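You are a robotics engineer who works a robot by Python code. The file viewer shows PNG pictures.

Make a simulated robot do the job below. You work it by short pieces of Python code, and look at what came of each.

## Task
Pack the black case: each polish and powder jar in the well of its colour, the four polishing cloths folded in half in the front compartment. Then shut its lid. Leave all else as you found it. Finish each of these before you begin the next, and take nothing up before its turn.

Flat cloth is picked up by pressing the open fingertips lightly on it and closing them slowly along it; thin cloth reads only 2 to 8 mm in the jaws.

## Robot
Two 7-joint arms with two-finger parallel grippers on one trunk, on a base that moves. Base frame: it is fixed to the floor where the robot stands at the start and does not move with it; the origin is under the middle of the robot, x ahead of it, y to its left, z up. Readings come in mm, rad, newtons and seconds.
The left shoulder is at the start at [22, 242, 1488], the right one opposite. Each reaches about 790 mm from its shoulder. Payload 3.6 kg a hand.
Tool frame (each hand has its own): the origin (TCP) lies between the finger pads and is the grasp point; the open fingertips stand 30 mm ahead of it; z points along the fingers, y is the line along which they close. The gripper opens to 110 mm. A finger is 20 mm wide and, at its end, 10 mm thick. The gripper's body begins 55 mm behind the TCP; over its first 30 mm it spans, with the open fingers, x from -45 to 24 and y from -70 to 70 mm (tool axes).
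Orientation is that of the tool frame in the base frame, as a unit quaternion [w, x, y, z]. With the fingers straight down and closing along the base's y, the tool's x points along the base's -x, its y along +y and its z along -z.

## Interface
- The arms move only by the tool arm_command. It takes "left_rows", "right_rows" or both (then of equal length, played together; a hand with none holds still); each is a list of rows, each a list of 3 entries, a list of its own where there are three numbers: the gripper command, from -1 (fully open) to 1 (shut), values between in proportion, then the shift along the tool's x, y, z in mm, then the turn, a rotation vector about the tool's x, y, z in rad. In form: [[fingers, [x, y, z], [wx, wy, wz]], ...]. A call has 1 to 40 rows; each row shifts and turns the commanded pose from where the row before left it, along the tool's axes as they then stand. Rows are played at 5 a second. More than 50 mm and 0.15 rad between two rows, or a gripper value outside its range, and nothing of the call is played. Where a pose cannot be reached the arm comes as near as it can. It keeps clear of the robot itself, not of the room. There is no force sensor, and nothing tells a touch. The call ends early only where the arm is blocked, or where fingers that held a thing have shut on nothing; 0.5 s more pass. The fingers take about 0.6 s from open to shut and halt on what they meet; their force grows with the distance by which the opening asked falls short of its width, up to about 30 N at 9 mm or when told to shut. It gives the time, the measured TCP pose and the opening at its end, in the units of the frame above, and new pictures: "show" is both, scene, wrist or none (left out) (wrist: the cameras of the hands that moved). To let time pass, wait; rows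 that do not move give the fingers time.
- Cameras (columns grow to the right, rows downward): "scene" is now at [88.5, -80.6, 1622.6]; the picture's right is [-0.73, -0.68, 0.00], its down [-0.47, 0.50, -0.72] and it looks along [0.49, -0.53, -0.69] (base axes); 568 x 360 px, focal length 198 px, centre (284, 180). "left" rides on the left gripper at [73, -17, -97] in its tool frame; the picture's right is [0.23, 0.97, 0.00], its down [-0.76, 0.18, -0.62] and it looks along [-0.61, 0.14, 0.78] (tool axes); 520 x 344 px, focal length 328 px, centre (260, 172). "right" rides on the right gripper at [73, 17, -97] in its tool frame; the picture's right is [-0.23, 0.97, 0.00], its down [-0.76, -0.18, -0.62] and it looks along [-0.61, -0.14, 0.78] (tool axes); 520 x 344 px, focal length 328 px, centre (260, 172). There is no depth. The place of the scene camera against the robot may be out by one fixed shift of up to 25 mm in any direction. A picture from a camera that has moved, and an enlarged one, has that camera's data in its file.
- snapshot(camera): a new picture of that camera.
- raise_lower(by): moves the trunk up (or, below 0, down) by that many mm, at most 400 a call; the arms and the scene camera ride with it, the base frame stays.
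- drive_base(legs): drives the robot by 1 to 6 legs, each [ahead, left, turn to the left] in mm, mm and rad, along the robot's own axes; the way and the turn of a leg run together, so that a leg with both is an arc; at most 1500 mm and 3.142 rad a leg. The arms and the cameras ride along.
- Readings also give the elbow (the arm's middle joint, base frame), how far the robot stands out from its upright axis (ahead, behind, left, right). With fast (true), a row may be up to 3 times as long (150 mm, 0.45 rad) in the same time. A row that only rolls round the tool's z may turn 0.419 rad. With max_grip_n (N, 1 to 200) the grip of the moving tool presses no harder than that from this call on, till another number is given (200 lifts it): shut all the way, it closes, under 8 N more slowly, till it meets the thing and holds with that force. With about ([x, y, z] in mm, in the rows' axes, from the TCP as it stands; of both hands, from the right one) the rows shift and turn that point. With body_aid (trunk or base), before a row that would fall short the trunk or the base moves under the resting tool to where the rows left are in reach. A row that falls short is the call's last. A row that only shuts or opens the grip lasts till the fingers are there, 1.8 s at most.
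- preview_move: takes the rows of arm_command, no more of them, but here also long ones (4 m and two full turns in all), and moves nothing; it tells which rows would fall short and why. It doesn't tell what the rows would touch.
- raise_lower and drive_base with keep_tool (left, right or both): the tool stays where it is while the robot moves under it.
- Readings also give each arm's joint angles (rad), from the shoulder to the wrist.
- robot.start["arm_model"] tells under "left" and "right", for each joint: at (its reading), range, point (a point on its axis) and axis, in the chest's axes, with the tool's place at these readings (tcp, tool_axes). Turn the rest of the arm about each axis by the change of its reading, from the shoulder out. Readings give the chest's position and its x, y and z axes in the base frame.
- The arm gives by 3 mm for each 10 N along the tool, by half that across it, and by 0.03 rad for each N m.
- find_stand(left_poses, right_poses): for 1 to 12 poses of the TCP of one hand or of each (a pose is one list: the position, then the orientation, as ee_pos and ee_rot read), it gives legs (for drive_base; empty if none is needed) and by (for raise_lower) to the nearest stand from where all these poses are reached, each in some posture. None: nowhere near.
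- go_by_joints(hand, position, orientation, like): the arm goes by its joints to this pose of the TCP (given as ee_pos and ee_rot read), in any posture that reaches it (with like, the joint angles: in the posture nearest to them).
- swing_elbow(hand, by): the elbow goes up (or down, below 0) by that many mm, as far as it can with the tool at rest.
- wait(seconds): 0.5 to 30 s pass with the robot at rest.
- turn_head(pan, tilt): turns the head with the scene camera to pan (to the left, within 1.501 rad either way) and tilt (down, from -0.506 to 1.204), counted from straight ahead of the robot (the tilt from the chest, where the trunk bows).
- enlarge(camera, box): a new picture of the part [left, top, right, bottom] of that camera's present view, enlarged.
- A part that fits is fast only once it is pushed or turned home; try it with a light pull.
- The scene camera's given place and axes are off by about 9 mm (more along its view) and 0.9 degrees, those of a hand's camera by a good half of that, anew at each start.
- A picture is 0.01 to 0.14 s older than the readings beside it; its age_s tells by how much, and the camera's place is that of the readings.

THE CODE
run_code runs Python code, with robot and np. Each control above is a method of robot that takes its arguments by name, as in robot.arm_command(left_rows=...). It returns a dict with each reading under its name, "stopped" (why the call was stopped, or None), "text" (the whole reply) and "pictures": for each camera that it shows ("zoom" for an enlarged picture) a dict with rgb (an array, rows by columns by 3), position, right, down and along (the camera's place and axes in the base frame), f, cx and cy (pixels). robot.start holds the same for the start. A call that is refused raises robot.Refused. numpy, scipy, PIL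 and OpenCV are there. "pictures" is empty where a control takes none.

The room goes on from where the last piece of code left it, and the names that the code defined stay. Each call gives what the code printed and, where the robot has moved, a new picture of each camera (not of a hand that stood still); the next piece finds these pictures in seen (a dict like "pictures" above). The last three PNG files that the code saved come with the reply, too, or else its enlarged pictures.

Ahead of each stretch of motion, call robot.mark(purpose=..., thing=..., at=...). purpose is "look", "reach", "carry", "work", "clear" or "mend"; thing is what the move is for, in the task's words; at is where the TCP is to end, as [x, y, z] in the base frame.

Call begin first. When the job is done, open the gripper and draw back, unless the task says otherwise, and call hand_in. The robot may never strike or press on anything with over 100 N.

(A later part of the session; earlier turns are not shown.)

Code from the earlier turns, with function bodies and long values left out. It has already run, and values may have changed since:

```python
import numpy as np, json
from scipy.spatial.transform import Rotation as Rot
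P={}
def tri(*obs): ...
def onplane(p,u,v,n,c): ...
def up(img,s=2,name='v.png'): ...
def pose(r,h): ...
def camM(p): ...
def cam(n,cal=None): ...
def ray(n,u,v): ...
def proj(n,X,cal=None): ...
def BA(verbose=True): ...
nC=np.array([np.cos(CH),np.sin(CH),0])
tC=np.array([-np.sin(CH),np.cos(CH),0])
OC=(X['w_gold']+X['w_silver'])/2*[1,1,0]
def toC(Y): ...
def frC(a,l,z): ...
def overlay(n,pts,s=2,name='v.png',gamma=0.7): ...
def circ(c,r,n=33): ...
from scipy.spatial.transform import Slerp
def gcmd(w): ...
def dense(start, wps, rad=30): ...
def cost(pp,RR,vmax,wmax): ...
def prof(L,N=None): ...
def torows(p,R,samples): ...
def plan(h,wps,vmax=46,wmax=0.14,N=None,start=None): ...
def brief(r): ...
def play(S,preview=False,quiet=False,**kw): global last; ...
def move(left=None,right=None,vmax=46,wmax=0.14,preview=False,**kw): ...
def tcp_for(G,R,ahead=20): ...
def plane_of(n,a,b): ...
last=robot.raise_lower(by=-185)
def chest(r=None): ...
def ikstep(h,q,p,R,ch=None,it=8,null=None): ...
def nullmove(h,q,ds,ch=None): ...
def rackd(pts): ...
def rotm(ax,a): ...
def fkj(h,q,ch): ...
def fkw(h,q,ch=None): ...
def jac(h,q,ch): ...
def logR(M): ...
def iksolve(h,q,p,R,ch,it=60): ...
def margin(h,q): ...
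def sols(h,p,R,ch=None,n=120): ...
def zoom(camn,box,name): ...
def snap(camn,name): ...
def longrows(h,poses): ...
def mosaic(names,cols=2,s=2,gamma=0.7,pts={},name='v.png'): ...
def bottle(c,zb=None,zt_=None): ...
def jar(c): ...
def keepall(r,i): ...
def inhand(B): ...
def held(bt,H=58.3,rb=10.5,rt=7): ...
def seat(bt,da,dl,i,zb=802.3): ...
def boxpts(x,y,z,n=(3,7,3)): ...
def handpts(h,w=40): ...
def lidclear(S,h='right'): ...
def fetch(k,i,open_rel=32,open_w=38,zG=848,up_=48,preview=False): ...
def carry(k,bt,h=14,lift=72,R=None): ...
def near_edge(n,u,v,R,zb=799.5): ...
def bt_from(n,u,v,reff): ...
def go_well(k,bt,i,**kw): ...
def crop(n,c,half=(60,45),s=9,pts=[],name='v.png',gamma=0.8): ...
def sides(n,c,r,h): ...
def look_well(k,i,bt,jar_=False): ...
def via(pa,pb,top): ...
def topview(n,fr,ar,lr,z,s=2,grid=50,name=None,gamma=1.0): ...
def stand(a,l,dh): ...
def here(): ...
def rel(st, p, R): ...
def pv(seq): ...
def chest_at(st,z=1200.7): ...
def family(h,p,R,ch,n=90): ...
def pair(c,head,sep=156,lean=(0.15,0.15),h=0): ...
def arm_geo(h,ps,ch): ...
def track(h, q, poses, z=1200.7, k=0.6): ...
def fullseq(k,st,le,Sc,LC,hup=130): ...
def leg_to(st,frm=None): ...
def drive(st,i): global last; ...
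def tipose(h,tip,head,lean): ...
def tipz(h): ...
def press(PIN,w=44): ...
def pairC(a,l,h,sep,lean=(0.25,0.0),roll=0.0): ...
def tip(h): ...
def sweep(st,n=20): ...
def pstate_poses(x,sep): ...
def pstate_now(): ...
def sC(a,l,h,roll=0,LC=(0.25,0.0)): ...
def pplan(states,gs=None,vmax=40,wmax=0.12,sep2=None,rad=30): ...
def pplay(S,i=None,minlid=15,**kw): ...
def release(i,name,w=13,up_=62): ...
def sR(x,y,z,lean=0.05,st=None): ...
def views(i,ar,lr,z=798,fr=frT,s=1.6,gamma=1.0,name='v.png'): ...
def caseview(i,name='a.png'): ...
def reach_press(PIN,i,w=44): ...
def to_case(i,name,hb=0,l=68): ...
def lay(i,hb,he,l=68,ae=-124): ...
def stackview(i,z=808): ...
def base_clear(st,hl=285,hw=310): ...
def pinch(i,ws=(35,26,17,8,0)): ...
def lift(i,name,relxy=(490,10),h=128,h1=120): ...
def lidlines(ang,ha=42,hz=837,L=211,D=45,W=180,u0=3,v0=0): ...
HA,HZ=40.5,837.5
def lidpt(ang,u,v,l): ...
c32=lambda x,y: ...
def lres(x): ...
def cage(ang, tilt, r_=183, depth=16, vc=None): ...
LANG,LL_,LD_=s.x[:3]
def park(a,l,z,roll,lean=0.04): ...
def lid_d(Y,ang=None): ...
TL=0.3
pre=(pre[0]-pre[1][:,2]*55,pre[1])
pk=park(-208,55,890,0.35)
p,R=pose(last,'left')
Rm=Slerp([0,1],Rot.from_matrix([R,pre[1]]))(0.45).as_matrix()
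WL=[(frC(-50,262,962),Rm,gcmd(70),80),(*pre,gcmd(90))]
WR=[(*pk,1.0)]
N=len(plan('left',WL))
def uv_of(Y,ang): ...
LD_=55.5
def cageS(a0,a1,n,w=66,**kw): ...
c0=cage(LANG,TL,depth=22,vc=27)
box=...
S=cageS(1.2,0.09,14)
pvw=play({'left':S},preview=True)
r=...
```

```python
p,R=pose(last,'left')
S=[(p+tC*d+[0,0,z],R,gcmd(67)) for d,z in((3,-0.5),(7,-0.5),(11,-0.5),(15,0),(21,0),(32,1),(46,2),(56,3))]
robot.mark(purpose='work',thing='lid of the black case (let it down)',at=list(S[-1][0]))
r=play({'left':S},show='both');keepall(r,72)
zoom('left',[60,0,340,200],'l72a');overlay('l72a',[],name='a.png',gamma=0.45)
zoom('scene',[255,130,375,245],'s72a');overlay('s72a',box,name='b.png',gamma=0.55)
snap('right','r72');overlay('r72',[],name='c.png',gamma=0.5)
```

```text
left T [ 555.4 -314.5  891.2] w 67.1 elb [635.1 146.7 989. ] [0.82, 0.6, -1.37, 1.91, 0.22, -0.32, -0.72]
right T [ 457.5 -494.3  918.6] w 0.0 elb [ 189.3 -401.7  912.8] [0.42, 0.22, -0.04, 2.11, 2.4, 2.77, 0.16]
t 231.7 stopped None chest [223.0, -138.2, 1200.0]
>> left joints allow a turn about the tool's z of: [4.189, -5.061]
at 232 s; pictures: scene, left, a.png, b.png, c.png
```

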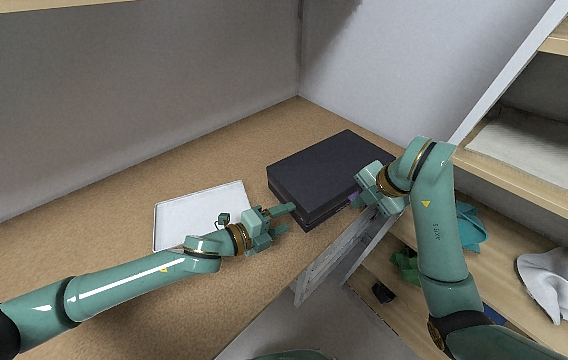

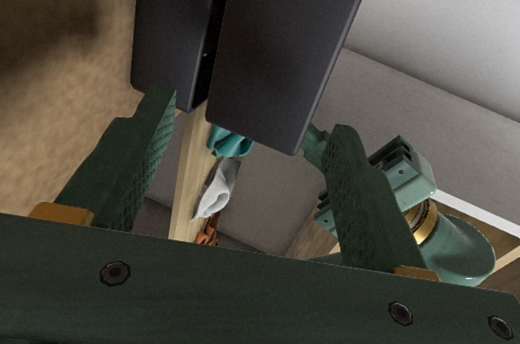

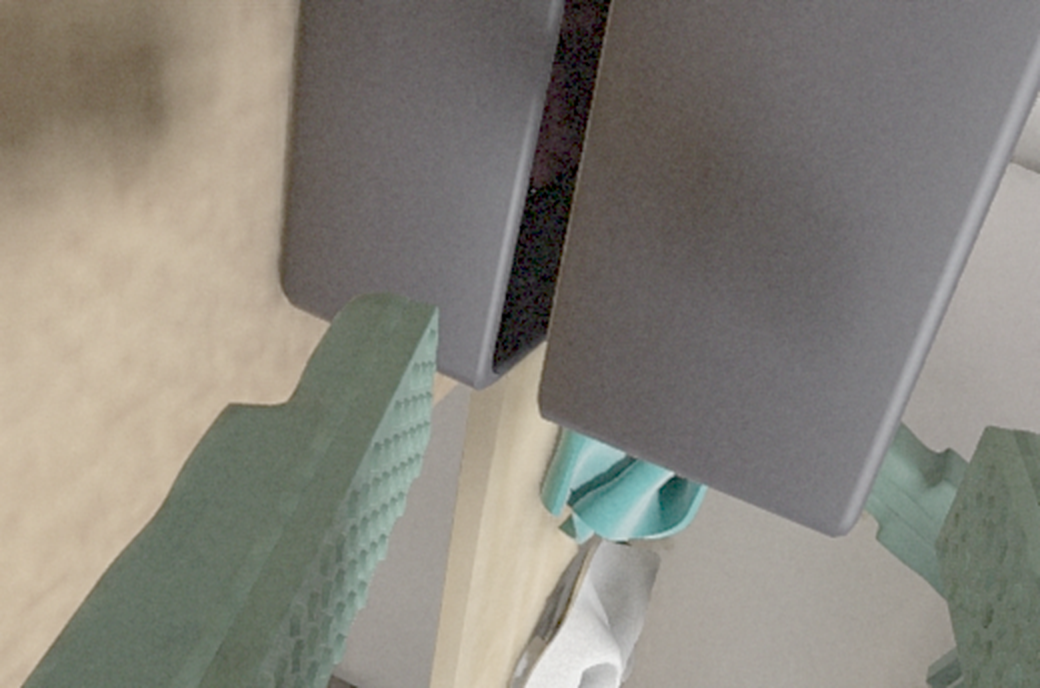

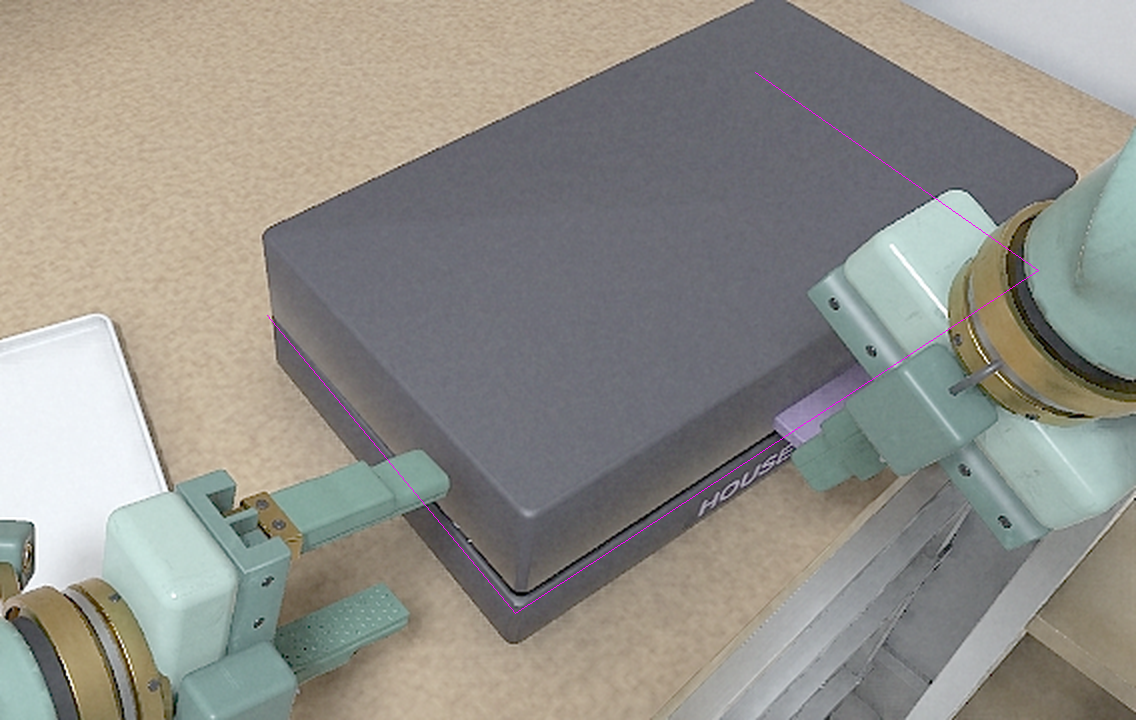

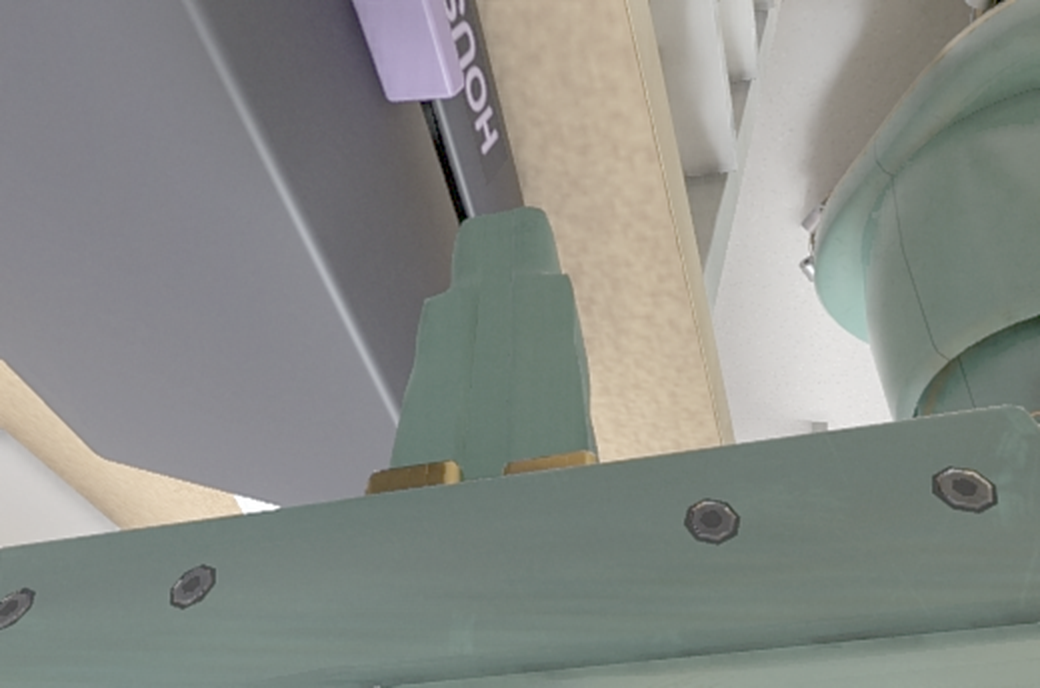

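```python
pl_=frC(0,180,0)@tC
for uv in((270.5,206),(242,194),(422,268),(142,148)): print(toC(onplane('l72a',*uv,tC,pl_)))
print('stack top',[toC(tri(*o)[0]) for o in([('r67',304,62),('l67',196,243)],)])
a_=park(-195,50,922,0.33);b_=park(-150,42,918,0.25);c_=park(-150,42,906,0.25)
S=plan('right',[(*a_,1.0,15),(*b_,1.0,10),(*c_,1.0)],vmax=25)+[(*park(-150,42,z,0.25),1.0) for z in(901,897,893,890)]
pvw=play({'right':S},preview=True)
print(track('right',last['right_joint angles'],[(here(),q[:2]) for q in S[-5::4]])[1])
if 'every row is in reach' in pvw['text']:
    robot.mark(purpose='work',thing='lid of the black case (press it home)',at=list(S[-1][0]))
    r=play({'right':S},show='both');keepall(r,73);print('off',toC(pose(last,'right')[0])-toC(S[-1][0]),toC(tip('right')))
    zoom('left',[60,0,340,200],'l73a');overlay('l73a',[],name='a.png',gamma=0.45)
```

```text
[-168.2  180.   849. ]
[-168.6  180.   838.4]
[-165.3  180.   903.5]
[-168.8  180.   800.5]
stack top [array([-144.9,  -17.5,  825. ])]
10 rows: every row is in reach
[([0.69, 0.31, -0.26, 1.82, 2.6, 2.66, 0.42], 0.13, [235.0, -460.0, 958.0], 114, np.float64(0.0)), ([0.65, 0.27, -0.24, 1.8, 2.6, 2.61, 0.41], 0.26, [233.0, -448.0, 949.0], 117, np.float64(0.0))]
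left T [ 555.2 -313.9  891.4] w 67.1 elb [635.1 146.7 989. ] [0.82, 0.6, -1.37, 1.91, 0.22, -0.32, -0.72]
right T [ 515.8 -513.   926. ] w 0.0 elb [ 244.9 -432.9  945. ] [0.65, 0.21, -0.16, 1.81, 2.41, 2.74, 0.22]
t 233.9 stopped None chest [222.3, -136.7, 1199.9]
>> right joints allow a turn about the tool's z of: [2.967, -3.665]
off [-0.6 -0.1  7. ] [-150.4   42.   897. ]
at 234 s; pictures: scene, right, a.png
```

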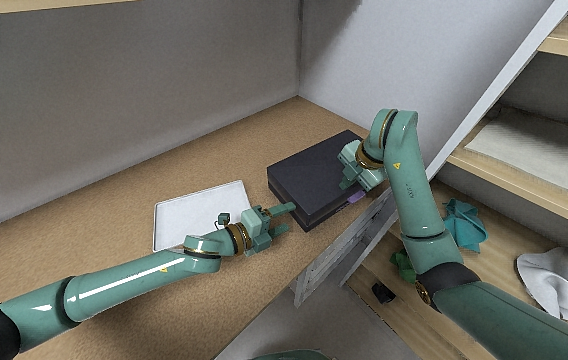

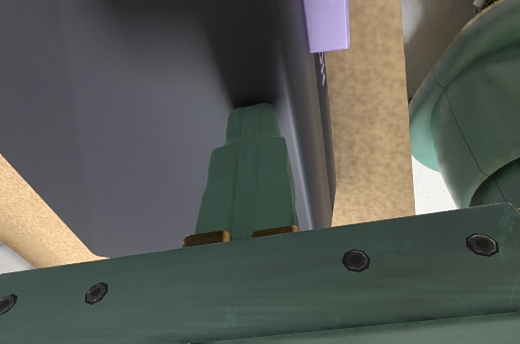

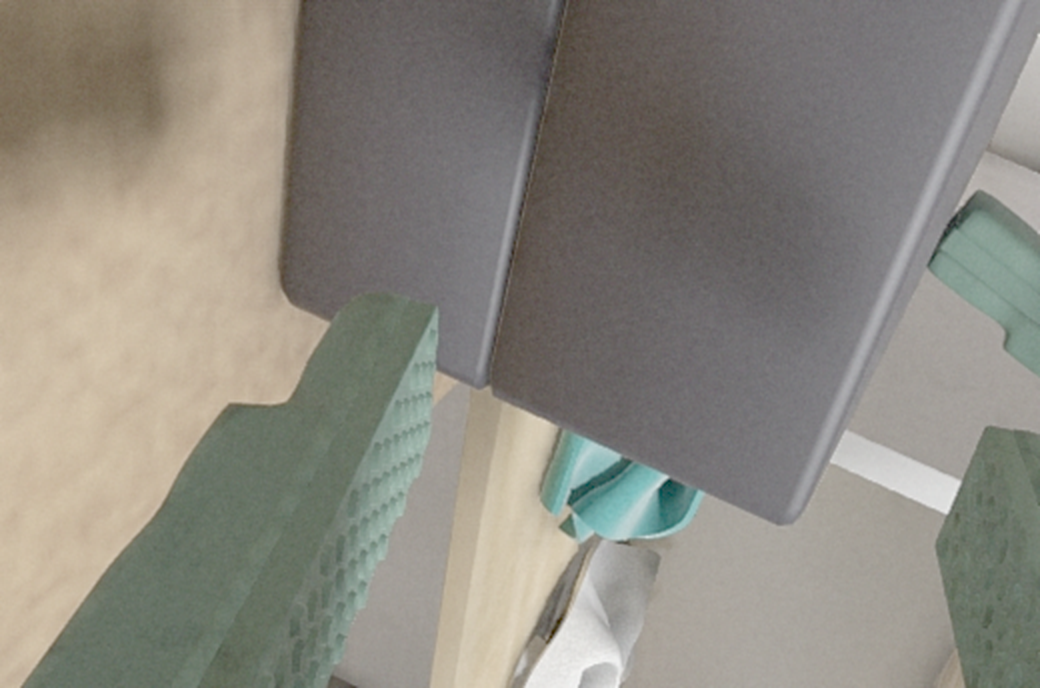

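```python
e_=park(-185,60,950,0.4)
robot.mark(purpose='clear',thing='lid of the black case',at=list(e_[0]))
S=[(*park(-150,42,z,0.25),1.0) for z in(905,916)]
S+=plan('right',[(*e_,-1.0)],start=S[-1],vmax=30)
pvw=play({'right':S},preview=True)
if 'every row is in reach' in pvw['text']:
    r=play({'right':S},show='both');keepall(r,74)
    zoom('left',[60,0,340,200],'l74a');overlay('l74a',[],name='a.png',gamma=0.45)
    zoom('scene',[255,120,385,245],'s74a');overlay('s74a',box,name='b.png',gamma=0.55)
```

```text
6 rows: every row is in reach
left T [ 555.9 -315.   890.9] w 67.1 elb [635.1 146.7 989. ] [0.82, 0.6, -1.37, 1.91, 0.22, -0.32, -0.72]
right T [ 479.8 -490.9  970.9] w 109.6 elb [ 209.  -446.2  939. ] [0.58, 0.31, -0.14, 2.12, 2.44, 2.88, 0.25]
t 235.5 stopped None chest [222.9, -138.5, 1199.4]
>> right joints allow a turn about the tool's z of: [2.618, -3.665]
at 236 s; pictures: scene, right, a.png, b.png
```

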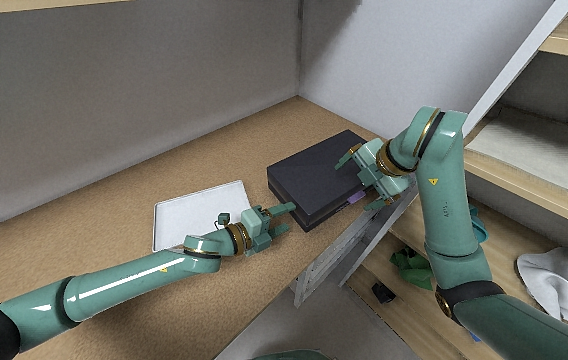

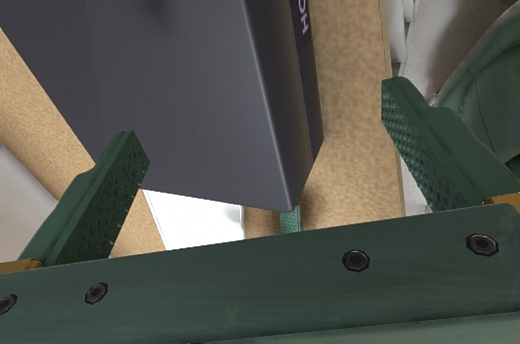

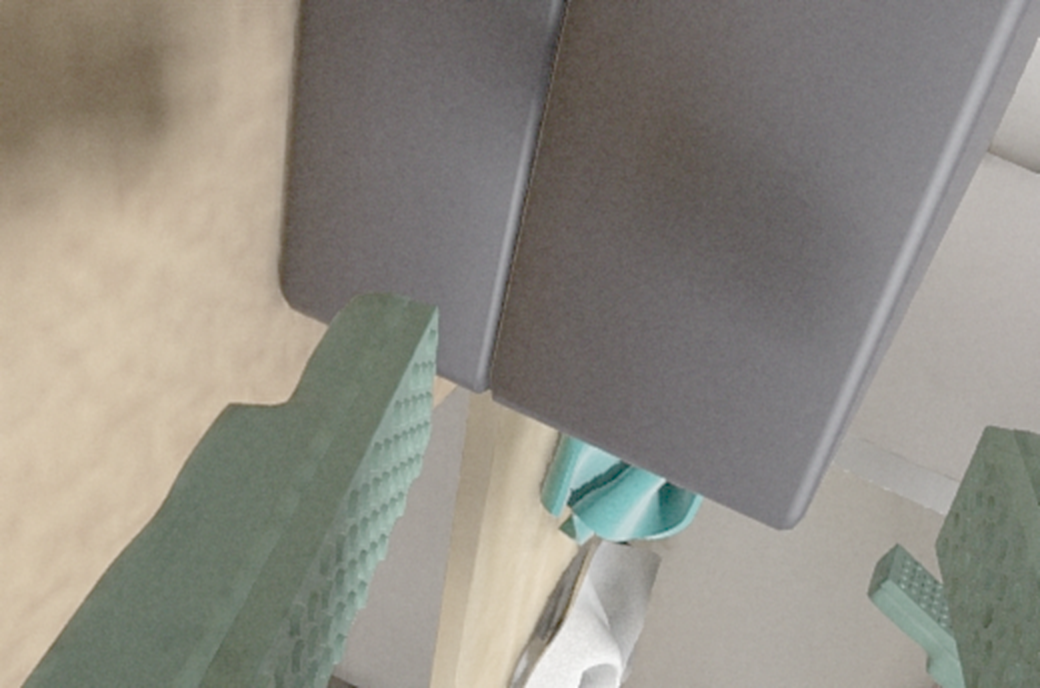

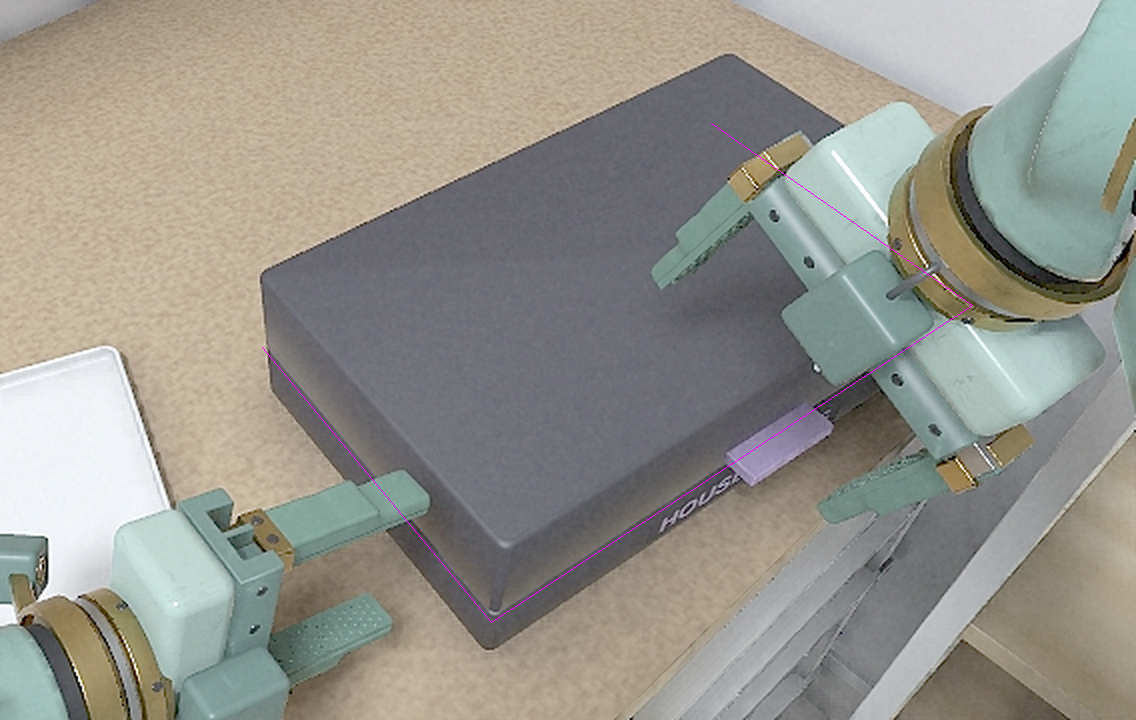

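```python
p,R=pose(last,'left');eL=(p+tC*150+[0,0,85],Rot.from_rotvec(0.2*nC).as_matrix()@R);eR=park(-215,200,985,0.62)
W=dict(left=[(*eL,-1.0)],right=[(*eR,-1.0)])
pvw=move(**W,preview=True)
print(track('right',last['right_joint angles'],[(here(),eR)])[1])
if 'every row is in reach' in pvw['text']:
    robot.mark(purpose='clear',thing='black case',at=list(eR[0]))
    r=move(**W,show='both');keepall(r,75);up(P['s75']['rgb'])
```

```text
6 rows: right hand would fall short: row 5, 6 (row 5: joint 4, 6 at its end (1 is at the shoulder); short by 13.0 mm and 0.017 rad; the last pose is in reach with the trunk moved by 50.0 mm; with body_aid the robot looks for a place from which the rows are in reach)
[([0.57, 0.38, -0.57, 2.57, 2.58, 2.66, 1.0], -0.06, [199.0, -453.0, 941.0], 157, np.float64(0.0))]
at 236 s; pictures: scene
```

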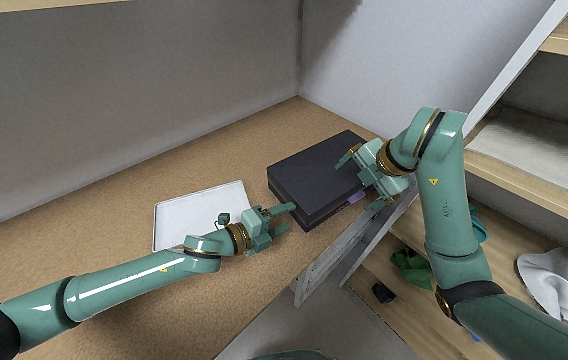

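```python
done=False
for cand in ((-180,170,1005,0.75),(-170,170,1000,0.7),(-160,160,1000,0.7),(-170,150,985,0.6)):
    eR=park(*cand);W=dict(left=[(*eL,-1.0)],right=[(*eR,-1.0)])
    pvw=move(**W,preview=True);o=track('right',last['right_joint angles'],[(here(),eR)])[1];print(cand,o)
    if 'every row is in reach' in pvw['text'] and o[0][3]>100:
        robot.mark(purpose='clear',thing='black case',at=list(eR[0]))
        r=move(**W,show='both');keepall(r,75);up(P['s75']['rgb']);done=True;break
print(done)
```

```text
6 rows: every row is in reach
(-180, 170, 1005, 0.75) [([0.47, 0.18, -0.32, 2.5, 2.53, 2.56, 0.73], 0.01, [213.0, -397.0, 916.0], 213, np.float64(0.0))]
left T [ 571.3 -165.6  975.9] w 110.0 elb [ 660.8  276.3 1119.1] [1.15, 1.17, -1.55, 2.46, 0.64, -0.49, -0.74]
right T [ 487.3 -380.9 1026.7] w 109.6 elb [ 228.4 -352.6  907. ] [0.43, 0.03, -0.24, 2.51, 2.3, 2.72, 0.42]
t 237.2 stopped None chest [223.1, -138.5, 1199.5]
>> left joints allow a turn about the tool's z of: [3.491, -4.363]
>> right joints allow a turn about the tool's z of: [2.793, -4.189]
True
at 237 s; pictures: scene, right, left, v.png
```

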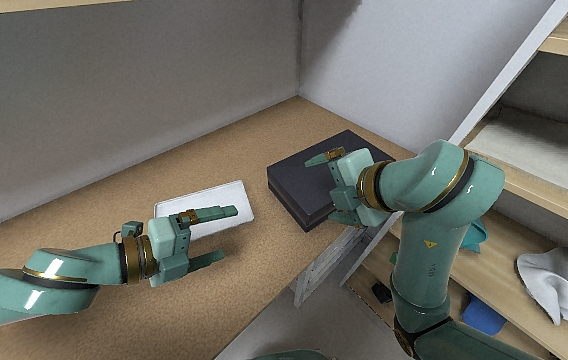

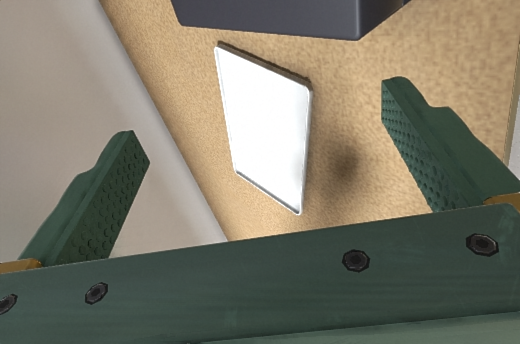

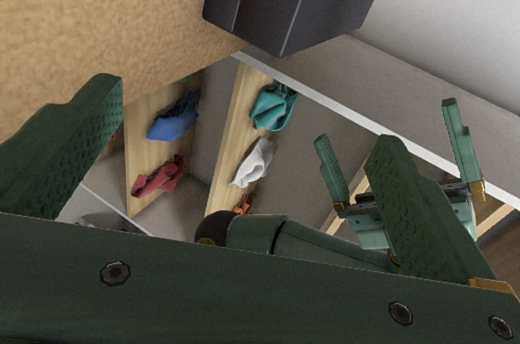

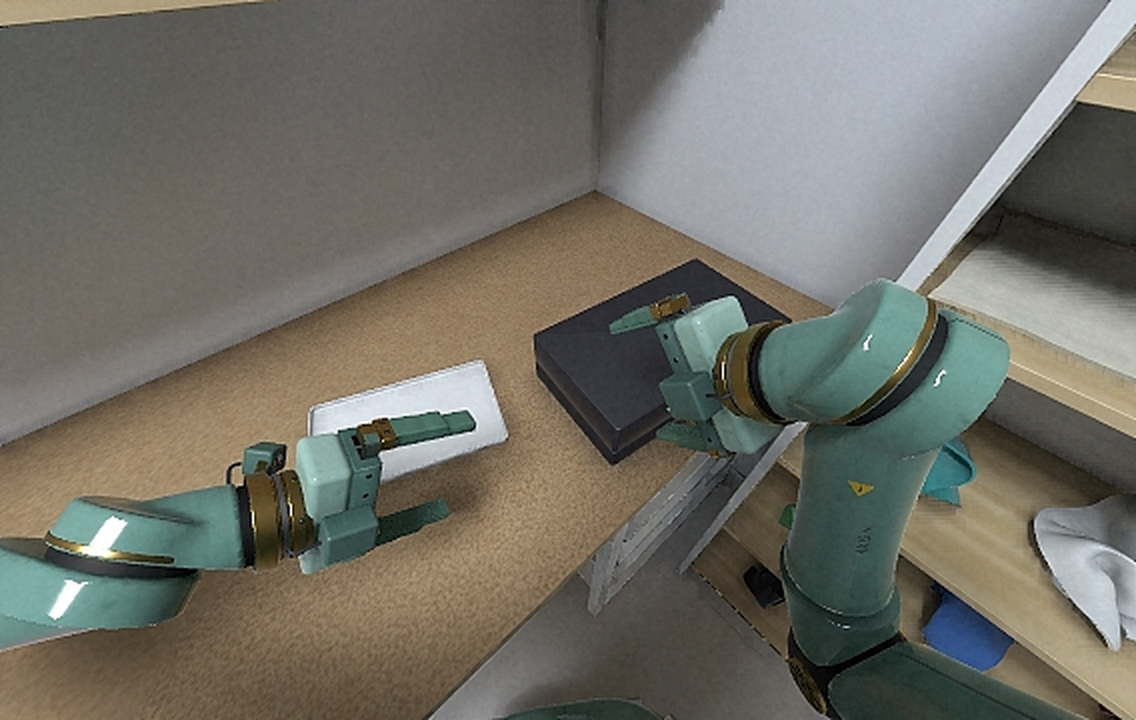

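Request:
hand_in()

```text
Handed in.
```

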